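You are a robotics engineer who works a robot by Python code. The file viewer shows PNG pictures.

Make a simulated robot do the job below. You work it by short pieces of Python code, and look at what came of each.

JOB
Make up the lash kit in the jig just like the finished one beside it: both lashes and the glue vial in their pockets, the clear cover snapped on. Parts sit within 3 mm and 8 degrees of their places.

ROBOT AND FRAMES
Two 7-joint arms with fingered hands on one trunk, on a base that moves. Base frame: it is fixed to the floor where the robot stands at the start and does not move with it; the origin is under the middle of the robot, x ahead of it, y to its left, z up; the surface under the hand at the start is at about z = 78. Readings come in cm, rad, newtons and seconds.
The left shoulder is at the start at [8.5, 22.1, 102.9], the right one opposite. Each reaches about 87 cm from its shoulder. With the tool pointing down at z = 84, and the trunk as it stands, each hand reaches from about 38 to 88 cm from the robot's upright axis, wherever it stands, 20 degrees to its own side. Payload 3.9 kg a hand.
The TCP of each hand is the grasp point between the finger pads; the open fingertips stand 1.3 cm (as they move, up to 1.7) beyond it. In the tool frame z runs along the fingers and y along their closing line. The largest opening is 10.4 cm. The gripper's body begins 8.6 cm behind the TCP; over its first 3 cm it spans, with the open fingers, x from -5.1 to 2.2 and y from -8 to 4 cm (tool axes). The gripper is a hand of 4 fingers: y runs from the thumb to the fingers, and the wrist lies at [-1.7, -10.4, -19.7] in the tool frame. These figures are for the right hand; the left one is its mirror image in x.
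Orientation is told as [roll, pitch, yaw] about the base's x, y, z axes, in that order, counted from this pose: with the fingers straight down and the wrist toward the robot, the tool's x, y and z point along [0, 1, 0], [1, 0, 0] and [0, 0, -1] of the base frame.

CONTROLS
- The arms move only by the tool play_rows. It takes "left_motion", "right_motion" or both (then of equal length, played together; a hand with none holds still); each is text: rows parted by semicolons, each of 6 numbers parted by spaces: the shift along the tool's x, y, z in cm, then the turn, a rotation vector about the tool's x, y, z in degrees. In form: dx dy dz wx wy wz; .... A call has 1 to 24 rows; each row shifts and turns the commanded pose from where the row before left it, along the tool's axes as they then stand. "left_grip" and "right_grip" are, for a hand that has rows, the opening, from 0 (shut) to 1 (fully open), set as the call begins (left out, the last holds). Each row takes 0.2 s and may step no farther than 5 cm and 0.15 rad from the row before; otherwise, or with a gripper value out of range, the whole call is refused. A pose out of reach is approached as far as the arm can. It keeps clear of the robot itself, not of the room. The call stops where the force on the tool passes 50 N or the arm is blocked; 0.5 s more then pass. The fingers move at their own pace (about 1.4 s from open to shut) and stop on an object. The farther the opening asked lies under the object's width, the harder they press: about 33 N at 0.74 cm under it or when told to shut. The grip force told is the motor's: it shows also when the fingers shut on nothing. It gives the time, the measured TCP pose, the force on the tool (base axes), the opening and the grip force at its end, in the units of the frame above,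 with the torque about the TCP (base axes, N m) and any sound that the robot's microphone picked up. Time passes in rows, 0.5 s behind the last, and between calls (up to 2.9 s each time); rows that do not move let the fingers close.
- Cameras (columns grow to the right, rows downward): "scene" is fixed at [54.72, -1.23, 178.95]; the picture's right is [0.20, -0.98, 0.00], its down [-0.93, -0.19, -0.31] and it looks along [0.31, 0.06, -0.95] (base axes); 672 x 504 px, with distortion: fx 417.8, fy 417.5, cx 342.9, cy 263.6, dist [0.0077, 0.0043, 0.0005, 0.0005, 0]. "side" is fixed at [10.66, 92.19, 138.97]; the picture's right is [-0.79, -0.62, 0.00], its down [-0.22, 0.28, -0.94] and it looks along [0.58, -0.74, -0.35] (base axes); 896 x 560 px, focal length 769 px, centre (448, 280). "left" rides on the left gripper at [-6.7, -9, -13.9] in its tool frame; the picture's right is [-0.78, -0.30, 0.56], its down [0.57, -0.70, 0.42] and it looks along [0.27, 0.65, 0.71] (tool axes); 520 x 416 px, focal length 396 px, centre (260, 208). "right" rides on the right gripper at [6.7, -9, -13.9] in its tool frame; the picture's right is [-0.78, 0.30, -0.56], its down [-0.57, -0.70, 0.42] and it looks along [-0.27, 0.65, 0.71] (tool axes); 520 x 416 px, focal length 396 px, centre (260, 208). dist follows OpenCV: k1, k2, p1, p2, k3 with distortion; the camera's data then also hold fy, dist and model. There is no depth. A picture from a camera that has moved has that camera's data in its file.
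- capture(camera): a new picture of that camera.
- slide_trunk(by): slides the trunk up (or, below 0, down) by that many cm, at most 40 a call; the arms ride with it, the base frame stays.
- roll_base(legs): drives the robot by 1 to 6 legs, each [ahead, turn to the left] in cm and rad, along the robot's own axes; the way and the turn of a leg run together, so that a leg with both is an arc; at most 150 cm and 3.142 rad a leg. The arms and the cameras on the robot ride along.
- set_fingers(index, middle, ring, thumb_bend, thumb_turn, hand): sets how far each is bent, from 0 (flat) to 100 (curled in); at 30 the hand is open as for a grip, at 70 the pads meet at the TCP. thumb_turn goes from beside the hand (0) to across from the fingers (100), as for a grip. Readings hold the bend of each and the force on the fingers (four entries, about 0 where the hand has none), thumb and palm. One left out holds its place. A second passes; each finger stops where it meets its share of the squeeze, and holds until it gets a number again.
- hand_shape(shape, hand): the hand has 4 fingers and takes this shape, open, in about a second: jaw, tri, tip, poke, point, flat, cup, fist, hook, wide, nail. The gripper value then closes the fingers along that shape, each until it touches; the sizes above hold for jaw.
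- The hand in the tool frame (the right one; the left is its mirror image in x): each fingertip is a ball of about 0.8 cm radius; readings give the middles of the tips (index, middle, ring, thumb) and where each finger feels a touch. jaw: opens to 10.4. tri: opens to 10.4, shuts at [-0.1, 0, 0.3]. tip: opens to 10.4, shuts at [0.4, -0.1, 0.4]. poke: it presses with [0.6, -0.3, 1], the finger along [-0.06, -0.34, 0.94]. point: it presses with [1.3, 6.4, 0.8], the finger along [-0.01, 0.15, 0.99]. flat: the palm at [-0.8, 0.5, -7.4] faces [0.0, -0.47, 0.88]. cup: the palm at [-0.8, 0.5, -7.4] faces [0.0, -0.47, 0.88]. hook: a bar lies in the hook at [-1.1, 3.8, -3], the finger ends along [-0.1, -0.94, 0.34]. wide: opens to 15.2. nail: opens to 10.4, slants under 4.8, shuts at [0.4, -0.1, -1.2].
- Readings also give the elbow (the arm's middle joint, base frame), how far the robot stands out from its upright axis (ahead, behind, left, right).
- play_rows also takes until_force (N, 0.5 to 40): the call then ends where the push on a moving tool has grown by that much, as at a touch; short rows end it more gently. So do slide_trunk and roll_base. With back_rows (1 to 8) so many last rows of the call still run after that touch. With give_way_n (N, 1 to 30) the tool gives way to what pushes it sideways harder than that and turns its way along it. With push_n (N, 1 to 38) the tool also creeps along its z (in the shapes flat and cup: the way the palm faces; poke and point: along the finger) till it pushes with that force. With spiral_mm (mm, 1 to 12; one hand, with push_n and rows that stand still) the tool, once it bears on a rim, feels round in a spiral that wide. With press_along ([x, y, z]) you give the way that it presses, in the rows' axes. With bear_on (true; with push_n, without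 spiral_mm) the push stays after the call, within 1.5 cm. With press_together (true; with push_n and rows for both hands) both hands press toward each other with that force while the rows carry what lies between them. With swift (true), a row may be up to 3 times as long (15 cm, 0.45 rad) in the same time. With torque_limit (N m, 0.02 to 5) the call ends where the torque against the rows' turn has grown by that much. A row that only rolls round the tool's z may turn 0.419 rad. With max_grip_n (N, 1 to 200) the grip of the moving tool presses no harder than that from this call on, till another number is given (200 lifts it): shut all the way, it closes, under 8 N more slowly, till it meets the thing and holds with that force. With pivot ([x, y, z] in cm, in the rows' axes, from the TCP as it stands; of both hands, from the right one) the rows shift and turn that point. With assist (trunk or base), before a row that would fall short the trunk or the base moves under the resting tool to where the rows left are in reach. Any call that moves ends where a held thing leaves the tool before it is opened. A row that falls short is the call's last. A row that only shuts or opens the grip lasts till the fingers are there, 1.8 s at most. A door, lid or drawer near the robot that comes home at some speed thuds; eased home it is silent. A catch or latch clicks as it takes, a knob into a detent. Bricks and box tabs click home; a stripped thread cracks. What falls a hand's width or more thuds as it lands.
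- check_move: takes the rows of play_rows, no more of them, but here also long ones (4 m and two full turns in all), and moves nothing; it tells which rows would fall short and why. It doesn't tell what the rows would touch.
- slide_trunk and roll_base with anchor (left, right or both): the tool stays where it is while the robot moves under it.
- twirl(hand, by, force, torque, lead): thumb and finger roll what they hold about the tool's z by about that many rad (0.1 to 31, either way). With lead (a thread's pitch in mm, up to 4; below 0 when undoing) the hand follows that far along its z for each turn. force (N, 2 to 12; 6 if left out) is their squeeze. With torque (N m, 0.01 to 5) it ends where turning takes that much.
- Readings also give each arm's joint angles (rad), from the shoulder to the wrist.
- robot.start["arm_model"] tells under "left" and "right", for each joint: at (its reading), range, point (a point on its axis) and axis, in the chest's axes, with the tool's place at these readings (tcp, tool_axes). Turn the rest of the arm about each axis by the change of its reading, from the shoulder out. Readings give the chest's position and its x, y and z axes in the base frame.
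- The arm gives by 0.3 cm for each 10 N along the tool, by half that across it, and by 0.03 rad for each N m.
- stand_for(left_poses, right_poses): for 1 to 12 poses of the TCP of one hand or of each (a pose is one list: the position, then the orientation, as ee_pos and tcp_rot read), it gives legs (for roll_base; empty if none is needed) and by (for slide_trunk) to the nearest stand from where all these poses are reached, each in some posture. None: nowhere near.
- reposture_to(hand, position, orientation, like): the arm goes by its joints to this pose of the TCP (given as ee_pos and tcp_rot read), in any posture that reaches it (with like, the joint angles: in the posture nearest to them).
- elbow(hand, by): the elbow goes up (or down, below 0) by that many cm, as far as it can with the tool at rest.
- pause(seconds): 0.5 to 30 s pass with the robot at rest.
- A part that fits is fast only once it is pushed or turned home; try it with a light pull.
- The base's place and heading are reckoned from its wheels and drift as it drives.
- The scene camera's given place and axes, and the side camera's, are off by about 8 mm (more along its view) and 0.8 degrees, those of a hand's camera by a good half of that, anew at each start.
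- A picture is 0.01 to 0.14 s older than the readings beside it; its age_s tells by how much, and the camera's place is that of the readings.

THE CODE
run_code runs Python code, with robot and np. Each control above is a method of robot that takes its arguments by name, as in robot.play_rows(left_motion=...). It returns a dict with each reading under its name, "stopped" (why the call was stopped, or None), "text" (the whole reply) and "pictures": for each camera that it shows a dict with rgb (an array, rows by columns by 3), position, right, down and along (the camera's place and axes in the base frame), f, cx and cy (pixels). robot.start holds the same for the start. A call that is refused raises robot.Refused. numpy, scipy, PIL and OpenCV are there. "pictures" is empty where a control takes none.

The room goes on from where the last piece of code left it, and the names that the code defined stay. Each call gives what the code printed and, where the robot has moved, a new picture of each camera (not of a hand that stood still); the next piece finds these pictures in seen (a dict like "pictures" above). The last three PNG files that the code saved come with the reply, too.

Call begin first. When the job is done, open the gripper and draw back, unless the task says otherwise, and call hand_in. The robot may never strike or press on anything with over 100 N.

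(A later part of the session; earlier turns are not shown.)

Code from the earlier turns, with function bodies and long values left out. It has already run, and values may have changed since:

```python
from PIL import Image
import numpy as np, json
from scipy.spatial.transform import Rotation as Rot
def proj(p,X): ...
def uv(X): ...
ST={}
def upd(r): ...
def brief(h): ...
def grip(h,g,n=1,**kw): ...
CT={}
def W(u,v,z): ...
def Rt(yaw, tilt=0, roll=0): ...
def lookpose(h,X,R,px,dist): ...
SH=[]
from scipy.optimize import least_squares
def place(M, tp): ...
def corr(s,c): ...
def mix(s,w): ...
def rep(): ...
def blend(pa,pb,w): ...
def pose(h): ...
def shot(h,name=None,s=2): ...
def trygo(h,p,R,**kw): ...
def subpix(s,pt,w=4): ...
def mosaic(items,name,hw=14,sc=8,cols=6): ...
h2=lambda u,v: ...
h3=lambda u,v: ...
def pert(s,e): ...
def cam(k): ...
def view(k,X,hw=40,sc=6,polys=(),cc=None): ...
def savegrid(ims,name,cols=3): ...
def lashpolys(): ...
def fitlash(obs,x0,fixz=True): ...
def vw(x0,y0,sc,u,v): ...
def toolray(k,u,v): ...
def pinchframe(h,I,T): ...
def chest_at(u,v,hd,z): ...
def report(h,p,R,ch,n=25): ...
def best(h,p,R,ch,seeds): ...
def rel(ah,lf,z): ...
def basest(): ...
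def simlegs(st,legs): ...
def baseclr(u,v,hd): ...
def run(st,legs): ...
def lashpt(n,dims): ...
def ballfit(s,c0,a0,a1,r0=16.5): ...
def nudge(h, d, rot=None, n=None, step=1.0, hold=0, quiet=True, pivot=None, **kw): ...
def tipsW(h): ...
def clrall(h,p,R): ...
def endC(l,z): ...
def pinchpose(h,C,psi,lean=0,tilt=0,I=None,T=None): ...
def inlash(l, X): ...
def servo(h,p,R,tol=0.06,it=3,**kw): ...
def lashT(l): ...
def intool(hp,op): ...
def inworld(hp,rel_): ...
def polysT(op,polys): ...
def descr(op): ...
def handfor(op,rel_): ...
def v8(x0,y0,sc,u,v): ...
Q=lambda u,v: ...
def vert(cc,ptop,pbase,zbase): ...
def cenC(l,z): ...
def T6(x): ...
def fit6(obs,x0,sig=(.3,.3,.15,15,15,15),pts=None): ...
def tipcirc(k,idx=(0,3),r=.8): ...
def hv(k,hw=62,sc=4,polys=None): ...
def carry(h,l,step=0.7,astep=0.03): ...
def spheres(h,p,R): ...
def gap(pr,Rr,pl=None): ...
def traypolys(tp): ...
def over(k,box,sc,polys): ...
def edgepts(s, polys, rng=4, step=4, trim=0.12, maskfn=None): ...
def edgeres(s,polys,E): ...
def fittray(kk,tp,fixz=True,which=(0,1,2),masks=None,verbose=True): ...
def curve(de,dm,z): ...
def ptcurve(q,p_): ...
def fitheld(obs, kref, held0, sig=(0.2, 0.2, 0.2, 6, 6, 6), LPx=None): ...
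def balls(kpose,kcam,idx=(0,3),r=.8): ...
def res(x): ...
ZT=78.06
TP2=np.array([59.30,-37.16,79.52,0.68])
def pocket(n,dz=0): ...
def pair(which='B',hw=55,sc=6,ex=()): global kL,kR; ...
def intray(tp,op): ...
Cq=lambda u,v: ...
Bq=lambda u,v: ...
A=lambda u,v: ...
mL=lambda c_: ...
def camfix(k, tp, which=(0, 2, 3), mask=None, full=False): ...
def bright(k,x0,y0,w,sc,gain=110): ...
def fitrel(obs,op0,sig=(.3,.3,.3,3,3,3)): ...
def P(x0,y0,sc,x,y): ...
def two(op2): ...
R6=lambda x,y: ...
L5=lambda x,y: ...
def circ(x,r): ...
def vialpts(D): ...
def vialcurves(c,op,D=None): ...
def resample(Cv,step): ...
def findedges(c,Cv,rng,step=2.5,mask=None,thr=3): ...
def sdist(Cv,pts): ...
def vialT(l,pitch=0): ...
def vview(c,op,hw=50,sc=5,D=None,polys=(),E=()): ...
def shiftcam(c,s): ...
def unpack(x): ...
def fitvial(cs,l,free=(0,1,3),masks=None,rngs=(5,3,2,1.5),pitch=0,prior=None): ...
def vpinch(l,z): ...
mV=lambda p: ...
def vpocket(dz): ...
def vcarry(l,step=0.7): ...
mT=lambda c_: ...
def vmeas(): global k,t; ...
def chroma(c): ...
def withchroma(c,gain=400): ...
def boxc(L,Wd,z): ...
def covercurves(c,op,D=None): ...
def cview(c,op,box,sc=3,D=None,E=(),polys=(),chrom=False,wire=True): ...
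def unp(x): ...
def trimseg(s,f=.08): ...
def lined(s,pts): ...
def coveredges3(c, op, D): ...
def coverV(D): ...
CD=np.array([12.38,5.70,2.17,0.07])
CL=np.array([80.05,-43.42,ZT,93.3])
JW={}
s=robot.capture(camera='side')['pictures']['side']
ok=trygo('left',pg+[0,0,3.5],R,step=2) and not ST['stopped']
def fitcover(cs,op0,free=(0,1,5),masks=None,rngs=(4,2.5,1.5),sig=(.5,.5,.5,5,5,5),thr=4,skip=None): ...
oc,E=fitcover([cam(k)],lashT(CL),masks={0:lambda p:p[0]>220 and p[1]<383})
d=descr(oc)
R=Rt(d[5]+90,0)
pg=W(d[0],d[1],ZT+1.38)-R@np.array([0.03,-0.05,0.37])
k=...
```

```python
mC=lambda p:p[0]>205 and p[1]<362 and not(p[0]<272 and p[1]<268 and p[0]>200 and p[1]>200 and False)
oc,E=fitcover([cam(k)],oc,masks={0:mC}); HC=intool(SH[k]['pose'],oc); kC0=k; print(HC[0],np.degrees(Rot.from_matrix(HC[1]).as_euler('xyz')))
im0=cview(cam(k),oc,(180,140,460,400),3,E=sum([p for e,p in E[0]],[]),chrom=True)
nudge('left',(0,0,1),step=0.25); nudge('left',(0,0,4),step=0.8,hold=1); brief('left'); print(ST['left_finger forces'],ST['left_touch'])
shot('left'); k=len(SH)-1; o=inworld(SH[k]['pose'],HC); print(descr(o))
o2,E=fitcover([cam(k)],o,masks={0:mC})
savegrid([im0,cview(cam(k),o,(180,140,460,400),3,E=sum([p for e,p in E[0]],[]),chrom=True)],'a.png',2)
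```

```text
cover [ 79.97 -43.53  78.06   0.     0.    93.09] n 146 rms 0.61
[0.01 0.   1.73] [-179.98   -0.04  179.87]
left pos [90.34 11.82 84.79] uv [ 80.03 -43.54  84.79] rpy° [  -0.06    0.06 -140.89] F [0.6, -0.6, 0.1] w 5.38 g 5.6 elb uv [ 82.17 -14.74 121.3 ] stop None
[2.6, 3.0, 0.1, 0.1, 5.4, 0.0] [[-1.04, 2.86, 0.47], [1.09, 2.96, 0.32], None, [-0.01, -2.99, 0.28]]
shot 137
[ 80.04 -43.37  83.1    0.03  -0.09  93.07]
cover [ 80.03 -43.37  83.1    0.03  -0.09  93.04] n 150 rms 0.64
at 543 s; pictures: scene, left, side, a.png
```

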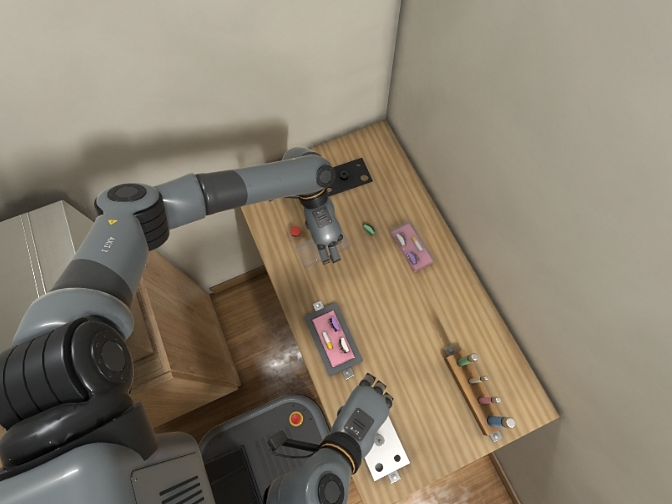

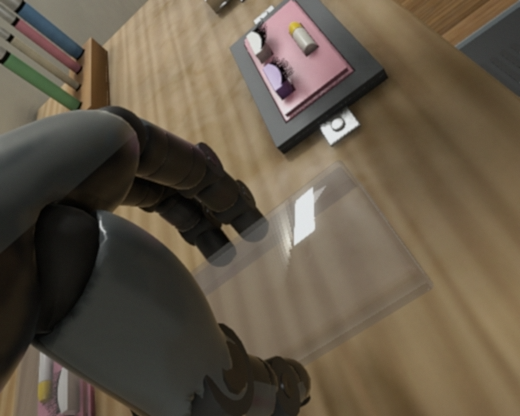

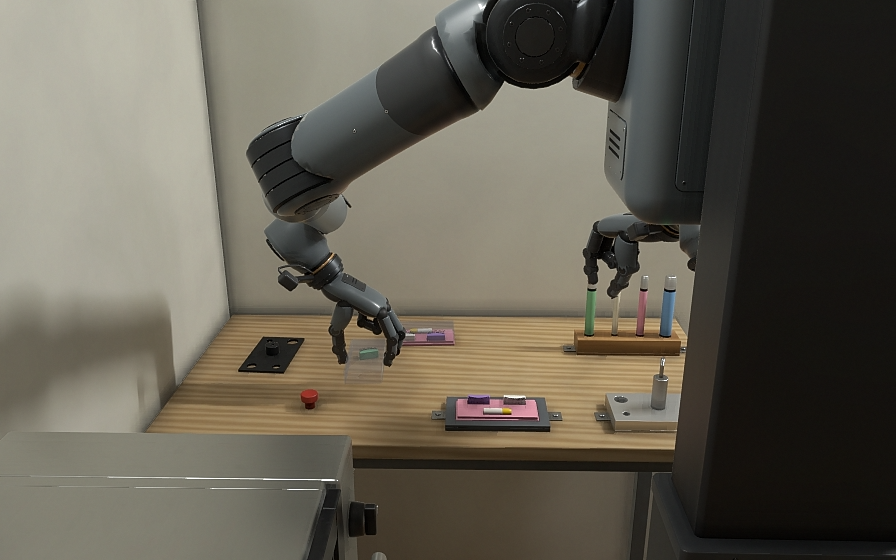

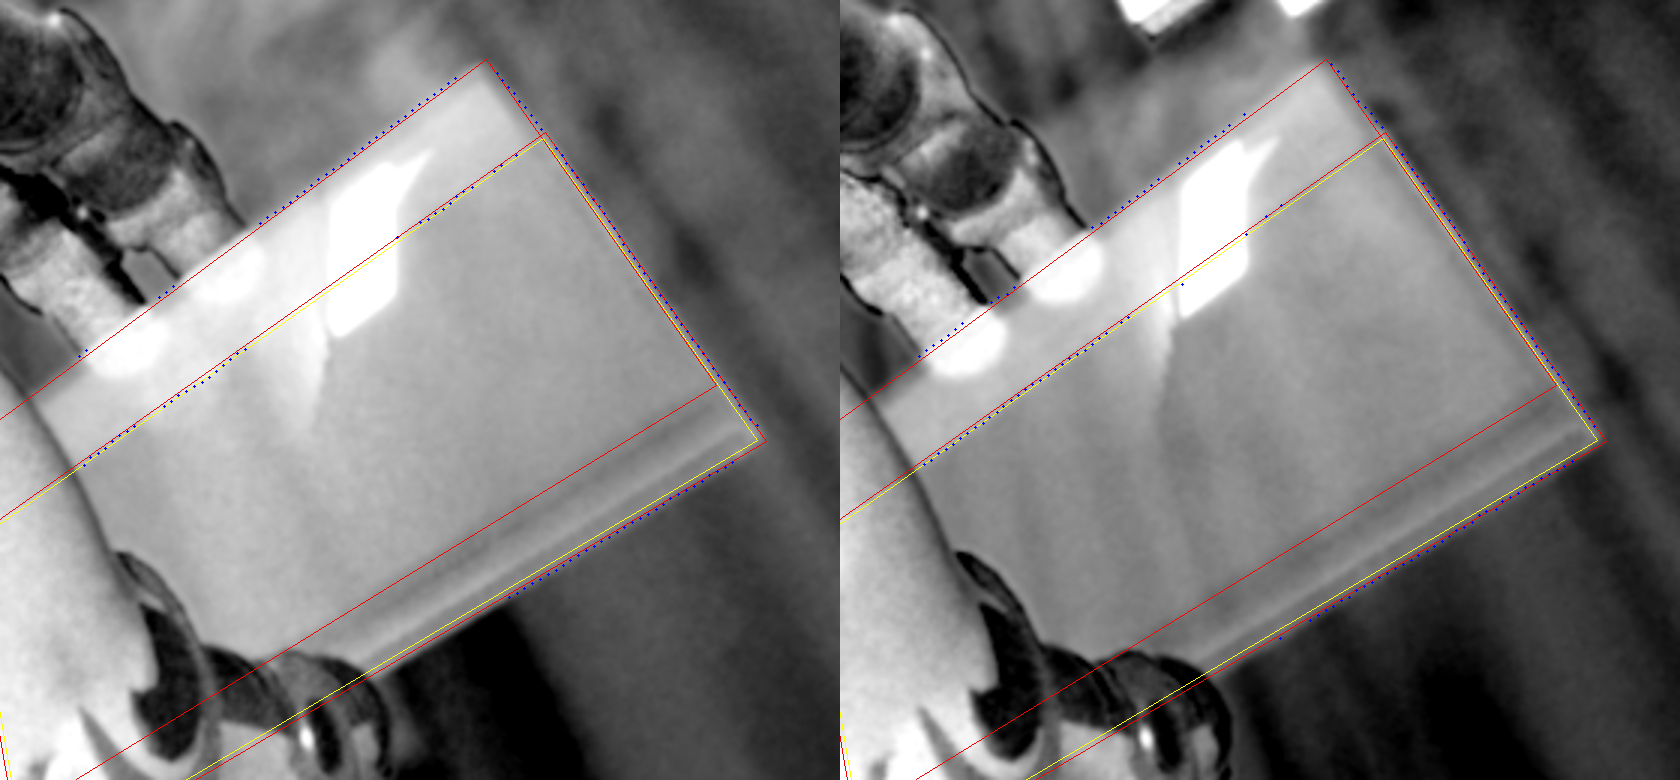

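```python
CD=np.array([12.46,5.77,2.2,0.11])
oc,E=fitcover([cam(kC0)],inworld(SH[kC0]['pose'],HC),masks={0:mC}); HC=intool(SH[kC0]['pose'],oc); print(HC[0],np.degrees(Rot.from_matrix(HC[1]).as_euler('xyz')))
ZF=TP2[2]-0.40
def ctray(dz): return np.array([TP2[0],TP2[1],TP2[2]+dz,180+TP2[3]])   # dz: rim over the plateau
def ccarry(l,step=1.2,astep=0.06):
    p,R=handfor(lashT(l),HC); ok=trygo('left',p,R,step=step,astep=astep); print('  q',ST['left_joint angles'],ST['left_finger forces'],ST['left_width']); return ok and not ST['stopped']
pl=handfor(lashT(ctray(3.5)),HC); print(gap(*pose('right'),pl), gap(W(40,-40,100),Rt(-60,15),pl))
trygo('right',W(40,-40,100),Rt(-60,15))
ok=ccarry(np.array([72,-43,83.3,140]))
if ok: ok=ccarry(np.array([64,-40,83.3,180]))
if ok: ok=ccarry(ctray(3.5),step=1)
shot('left','a.png'); k=len(SH)-1
```

```text
cover [ 79.98 -43.57  78.06   0.     0.    93.19] n 181 rms 0.45
[0.05 0.   1.73] [-179.98   -0.04  179.77]
hands 8.5 obst 10.7 low 97.8 hands 13.0 obst 8.9 low 98.0
right pos [ 55.82  -9.1  100.02] uv [ 39.81 -40.17 100.02] rpy° [ -0.11 -15.18 -23.84] F [-0.2, 0.9, 0.7] w 2.02 g 0.0 elb uv [ -2.34 -18.86 113.62] stop None
left pos [83.47  7.47 85.2 ] uv [ 71.92 -43.02  85.2 ] rpy° [ -0.17  -0.11 -94.14] F [0.2, 0.2, -0.7] w 5.38 g 6.0 elb uv [ 83.76  -6.41 123.44] stop None
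  q [-0.206, 1.176, -0.45, 1.843, 1.333, -0.508, -0.564] [2.4, 3.0, 0.0, 0.1, 5.4, 0.0] 5.38
left pos [75.32  4.99 84.94] uv [ 63.87 -40.23  84.94] rpy° [  0.29  -0.17 -54.26] F [0.2, -1.0, -1.0] w 5.38 g 5.9 elb uv [ 68.58   3.95 112.42] stop None
  q [-0.517, 0.44, -0.295, 2.014, 0.016, -0.775, 0.4] [2.3, 3.0, 0.1, 0.0, 5.4, 0.0] 5.38
left pos [69.66  4.98 84.82] uv [ 59.28 -36.92  84.82] rpy° [ -0.23   0.   -53.63] F [0.8, 0.6, -0.2] w 5.34 g 6.0 elb uv [ 64.91   7.05 112.24] stop None
  q [-0.614, 0.333, -0.375, 2.063, -0.159, -0.771, 0.436] [3.0, 2.5, 0.0, 0.0, 5.5, 0.1] 5.34
shot 138
at 553 s; pictures: scene, right, left, side, a.png
```

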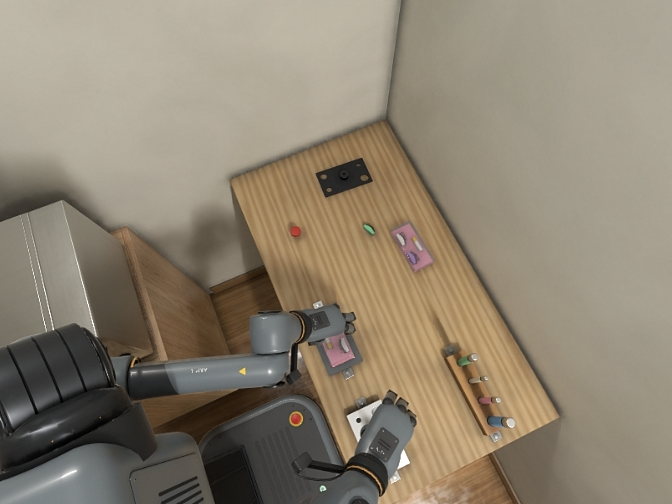

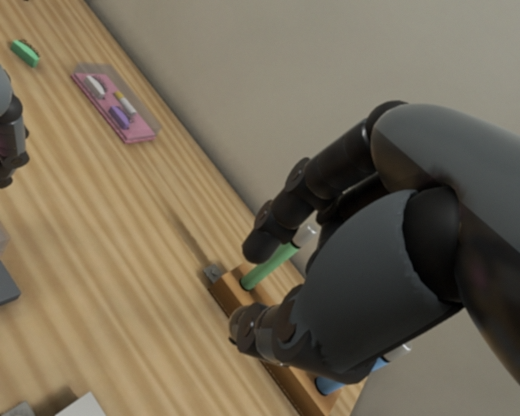

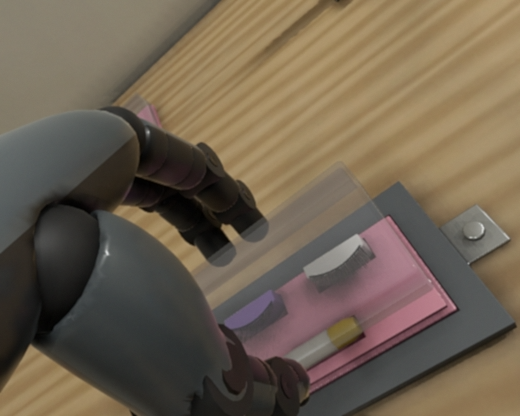

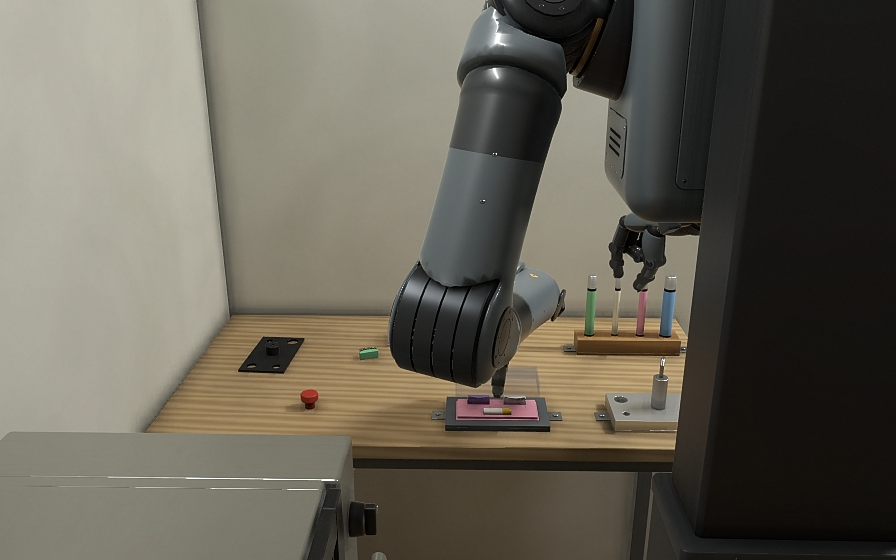

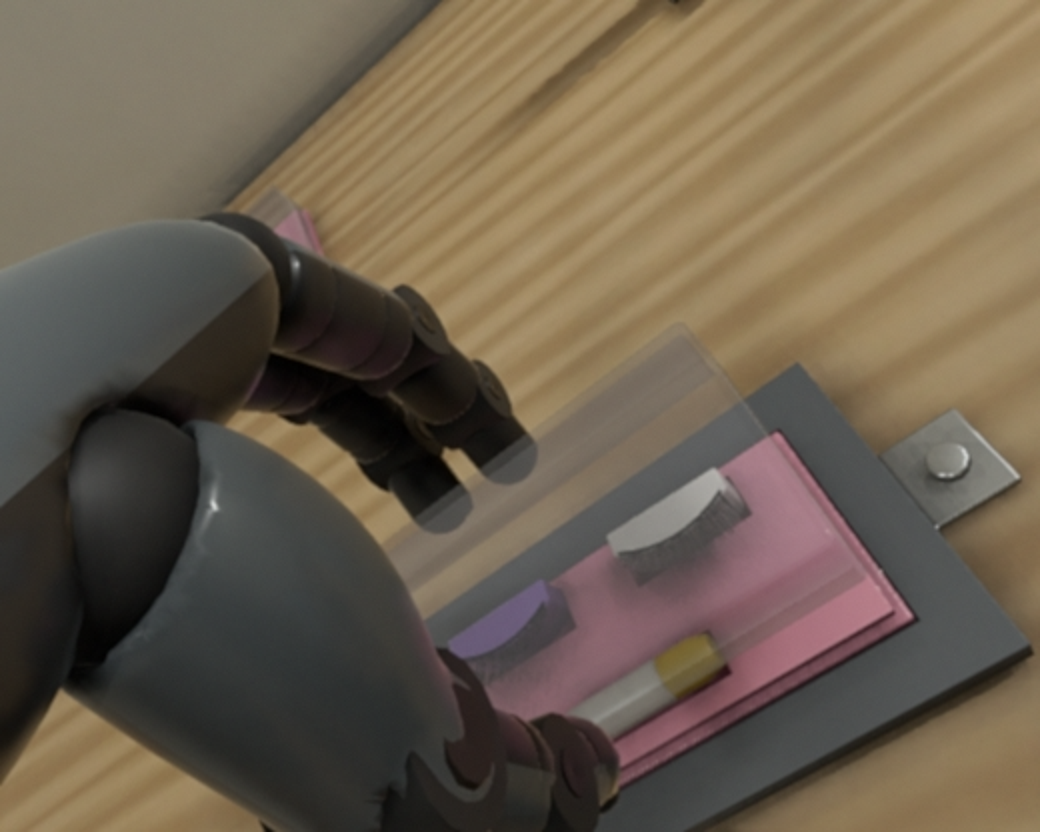

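```python
o=inworld(SH[k]['pose'],HC); print(descr(o))
mT2=lambda p: p[0]>316 or (p[1]<335 and p[0]>218)
t=fittray([k],TP2,which=(3,),masks={k:lambda p: (p[0]>316 and p[1]>300) or p[0]>372 or (278<p[0]<302 and p[1]<300)}); print(intray(t,o))
o2,E=fitcover([cam(k)],o,masks={0:lambda p:p[0]>198 and p[1]<300 and (p[1]<200 or p[1]<305-(p[0]-212)*0.63)}); print(intray(t,o2))
Image.fromarray(cview(cam(k),o,(180,140,480,416),5,polys=traypolys(t)[3:],E=sum([p for e,p in E[0]],[]))).save('a.png')
```

```text
[  59.29  -36.96   83.07    0.02   -0.19 -179.44]
tray [138] [ 59.23 -37.15  79.52   0.65] n 75 rms 0.15
[  0.06   0.19   3.55   0.02  -0.19 179.9 ]
cover [  59.3   -36.97   83.07    0.02   -0.19 -179.32] n 130 rms 0.48
[   0.07    0.18    3.55    0.02   -0.19 -179.97]
at 553 s; pictures: a.png
```

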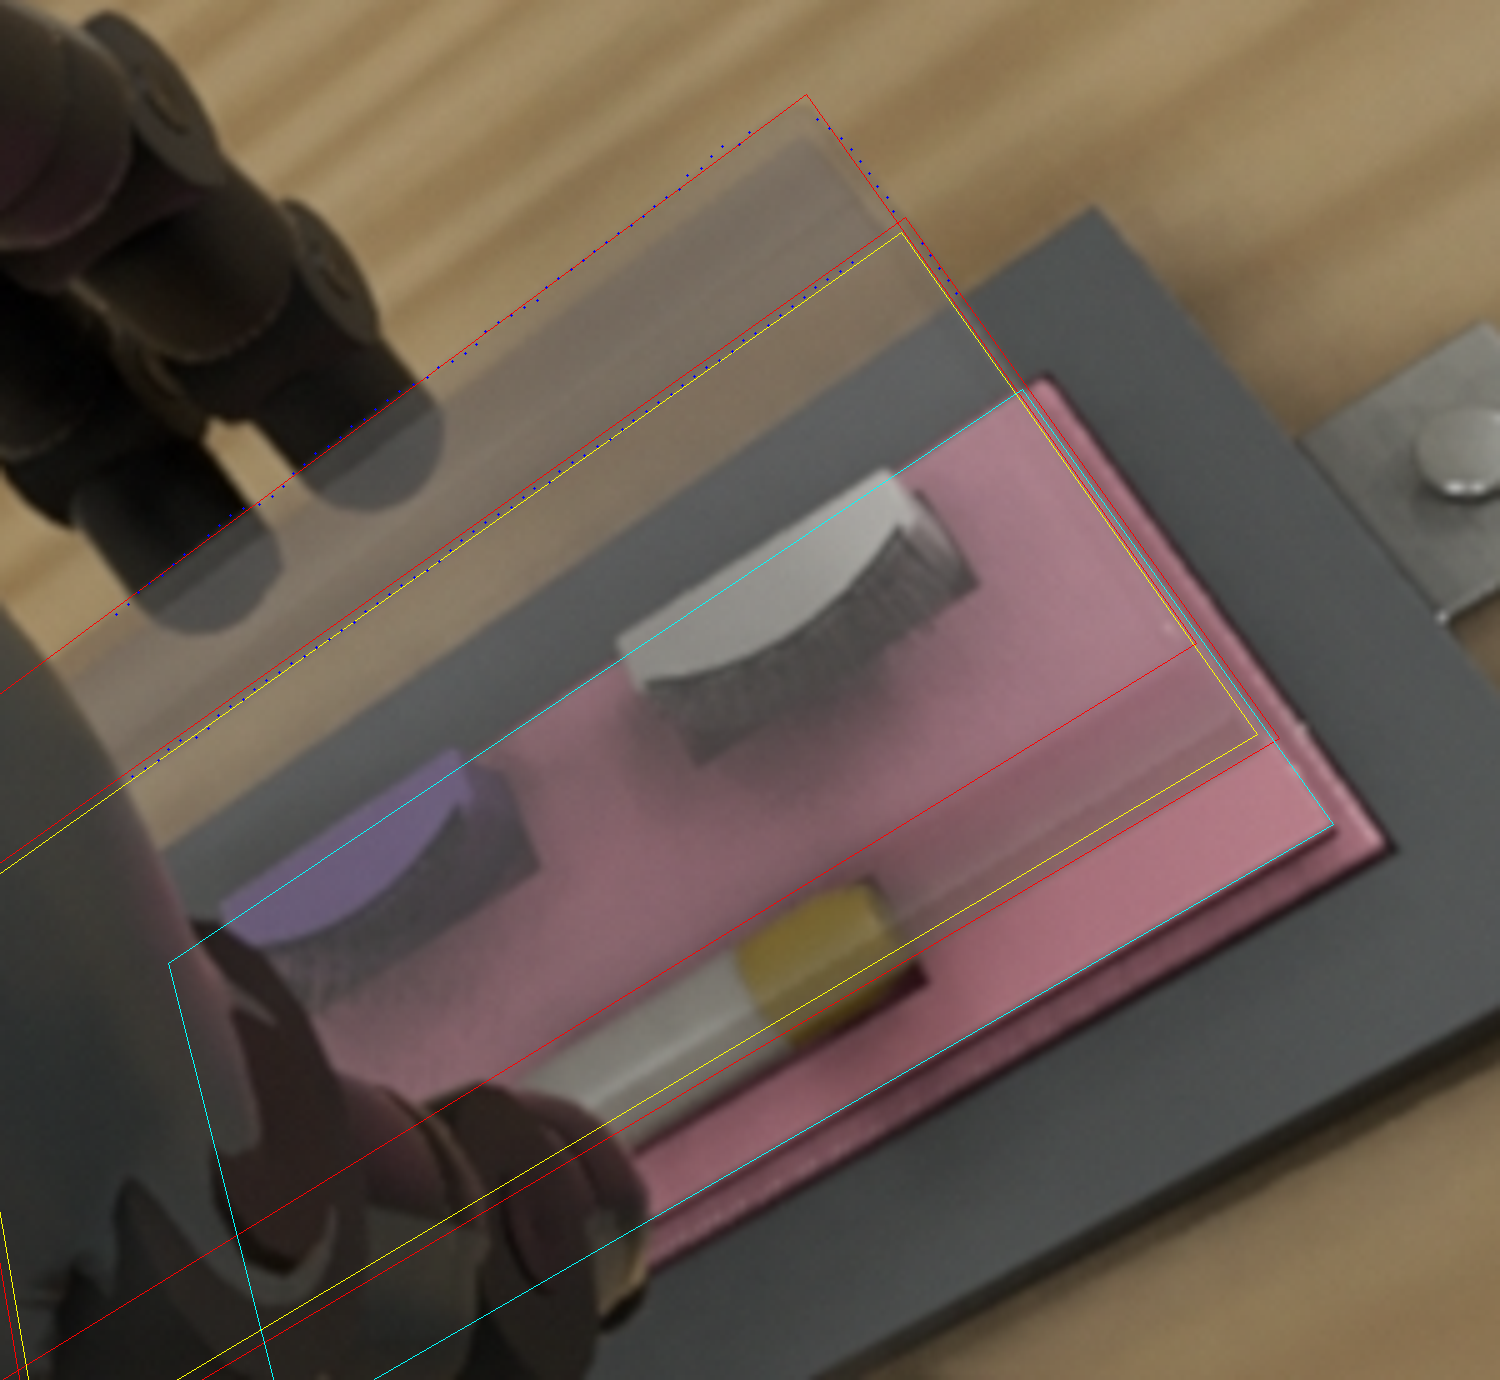

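```python
nudge('left',(-0.06,-0.19,-2.05),step=0.35,hold=1)
mTc=lambda p: (p[0]>316 and p[1]>300) or p[0]>372 or (270<p[0]<296 and p[1]<300)
def cmeas(mask=None,show=True):
    global k,t,o
    shot('left'); k=len(SH)-1; o=inworld(SH[k]['pose'],HC)
    t=fittray([k],TP2,which=(3,),masks={k:mask or mTc}); print('cover in tray',intray(t,o),ST['left_finger forces'],ST['left_wrist_force'])
    if show: Image.fromarray(cview(cam(k),o,(180,140,480,416),5,polys=traypolys(t)[3:])).save('a.png')
cmeas()
pl=handfor(lashT(ctray(0)),HC)
for yaw,tilt in((-60,15),(-45,15),(-30,15),(-45,30),(-30,30)):
    for px,dist in(((110,200),27),((110,200),32)):
        Rr=Rt(yaw,tilt); pr=lookpose('right',W(59.3,-37.2,80),Rr,px,dist); print(yaw,tilt,dist,uv(pr),gap(pr,Rr,pl),'|',gap(pr,Rr),'cam',uv(pr+Rr@CT['right'][0]))
```

```text
shot 139
tray [139] [ 59.25 -37.09  79.52   0.56] n 72 rms 0.13
cover in tray [  0.01  -0.08   1.57  -0.01  -0.15 180.  ] [3.1, 2.6, 0.0, 0.1, 5.5, 0.0] [-0.2, 0.1, -0.4]
-60 15 27 [ 49.05 -34.92  87.66] hands 2.2 obst 9.7 low 85.7 | hands 2.3 obst 9.7 low 85.7 cam [ 48.71 -20.93  98.76]
-60 15 32 [ 47.09 -31.91  91.14] hands 2.2 obst 9.8 low 89.1 | hands 2.2 obst 9.8 low 89.1 cam [ 46.75 -17.91 102.24]
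-45 15 27 [ 48.81 -37.65  87.66] hands 4.3 obst 7.2 low 85.7 | hands 3.9 obst 7.2 low 85.7 cam [ 44.86 -24.22  98.76]
-45 15 32 [ 46.14 -35.25  91.14] hands 4.9 obst 7.1 low 89.1 | hands 4.9 obst 7.1 low 89.1 cam [ 42.18 -21.82 102.24]
-30 15 27 [ 49.28 -40.35  87.66] hands 3.6 obst 6.4 low 85.7 | hands 3.6 obst 6.4 low 85.7 cam [ 41.99 -28.4   98.76]
-30 15 32 [ 46.08 -38.72  91.14] hands 6.9 obst 5.3 low 89.1 | hands 6.7 obst 5.3 low 89.1 cam [ 38.78 -26.78 102.24]
-45 30 27 [ 47.58 -36.42  85.57] hands 4.3 obst 3.8 low 82.8 | hands 4.6 obst 3.8 low 82.8 cam [ 41.89 -21.26  93.1 ]
-45 30 32 [ 44.35 -33.47  87.99] hands 4.7 obst 5.9 low 85.3 | hands 5.1 obst 5.9 low 85.3 cam [ 38.67 -18.3   95.53]
-30 30 27 [ 47.78 -39.48  85.57] hands 5.3 obst 1.0 low 82.8 | hands 5.2 obst 1.0 low 82.8 cam [ 38.36 -26.31  93.1 ]
-30 30 32 [ 43.9  -37.46  87.99] hands 7.6 obst 1.1 low 85.3 | hands 7.9 obst 1.1 low 85.3 cam [ 34.48 -24.29  95.53]
at 555 s; pictures: scene, left, side, a.png
```

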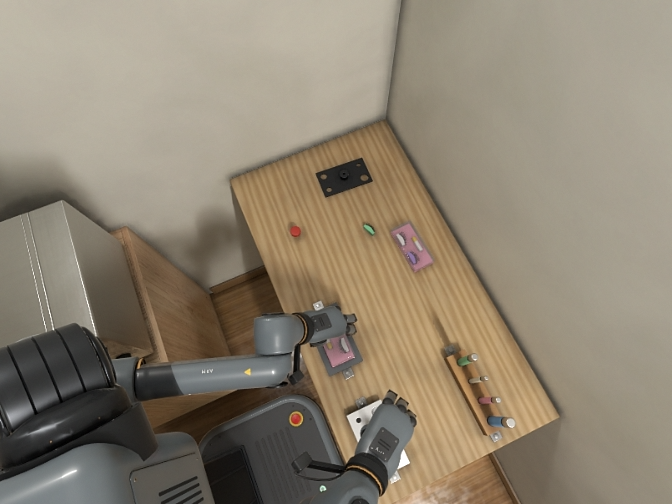

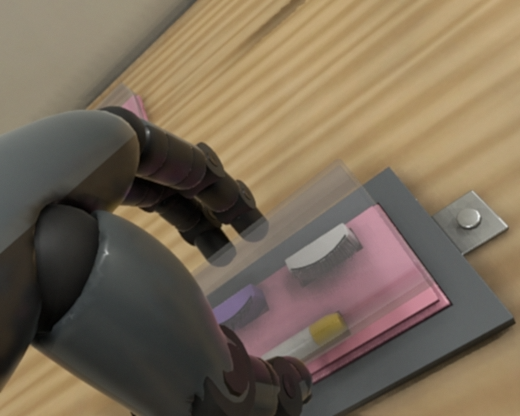

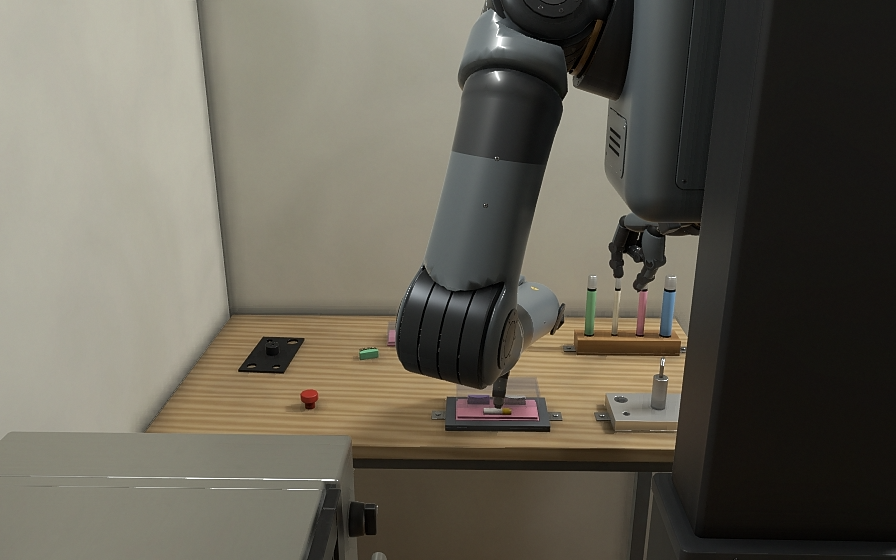

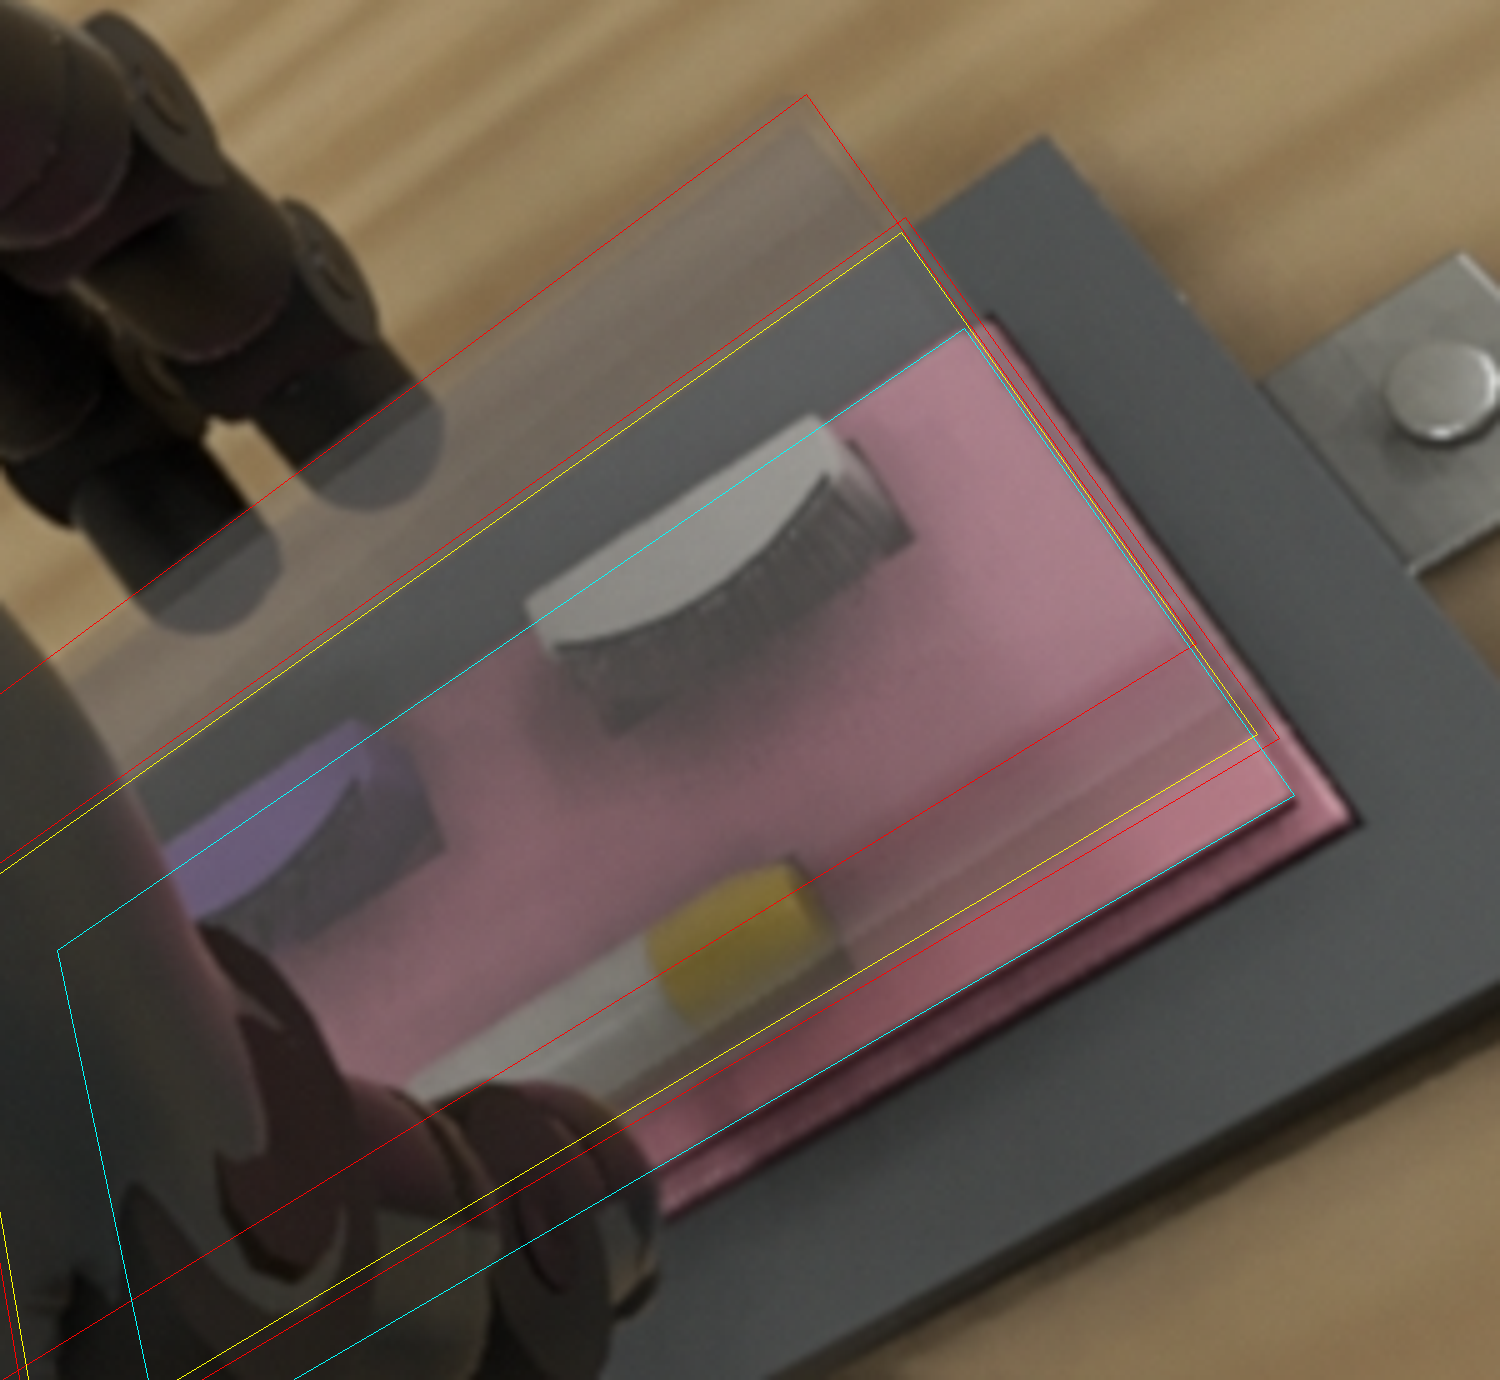

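```python
Rr=Rt(-40,15); pr=lookpose('right',W(59.3,-37.2,80),Rr,(110,200),32); print(uv(pr),gap(pr,Rr,pl),gap(pr,Rr),gap(pr+[0,0,9],Rr))
ok=trygo('right',pr+[0,0,9],Rr,step=2.5) and not ST['stopped']
if ok: ok=trygo('right',pr,Rr,step=2)
print(ST['right_joint angles'])
r=nudge('left',(0,0.06,-1.27),step=0.1,until_force=2); brief('left')
shot('right'); kR=len(SH)-1
cmeas()
Image.fromarray(cview(cam(kR),o,(10,100,230,320),6,polys=traypolys(TP2)[3:])).save('b.png')
```

```text
[ 46.02 -36.4   91.14] hands 5.8 obst 6.2 low 89.1 hands 5.7 obst 6.2 low 89.1 hands 7.3 obst 11.7 low 98.1
right pos [ 58.71  -2.39 100.13] uv [ 46.09 -36.44 100.13] rpy° [  0.23 -14.9   -4.01] F [-1.0, -0.1, 0.5] w 2.02 g 0.0 elb uv [ -0.65 -22.5  114.42] stop None
right pos [58.47 -2.18 91.26] uv [ 46.02 -36.13  91.26] rpy° [ -0.06 -14.9   -3.72] F [-0.3, 0.1, -0.1] w 2.02 g 0.0 elb uv [ -0.29 -19.49 112.04] stop None
[0.339, 0.586, -1.442, 1.943, -0.346, -0.738, 1.011]
left pos [69.67  4.72 81.51] uv [ 59.14 -37.13  81.51] rpy° [ -0.23   0.11 -53.63] F [0.1, 0.6, 0.6] w 5.37 g 6.3 elb uv [ 63.98   6.22 111.34] stop None
shot 140
shot 141
tray [141] [ 59.17 -37.07  79.52   0.84] n 63 rms 0.20
cover in tray [ -0.01  -0.13   0.23   0.    -0.22 179.74] [2.2, 3.1, 0.1, 0.0, 5.6, 0.1] [0.9, -0.3, 0.4]
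at 561 s; pictures: scene, right, left, side, a.png, b.png
```

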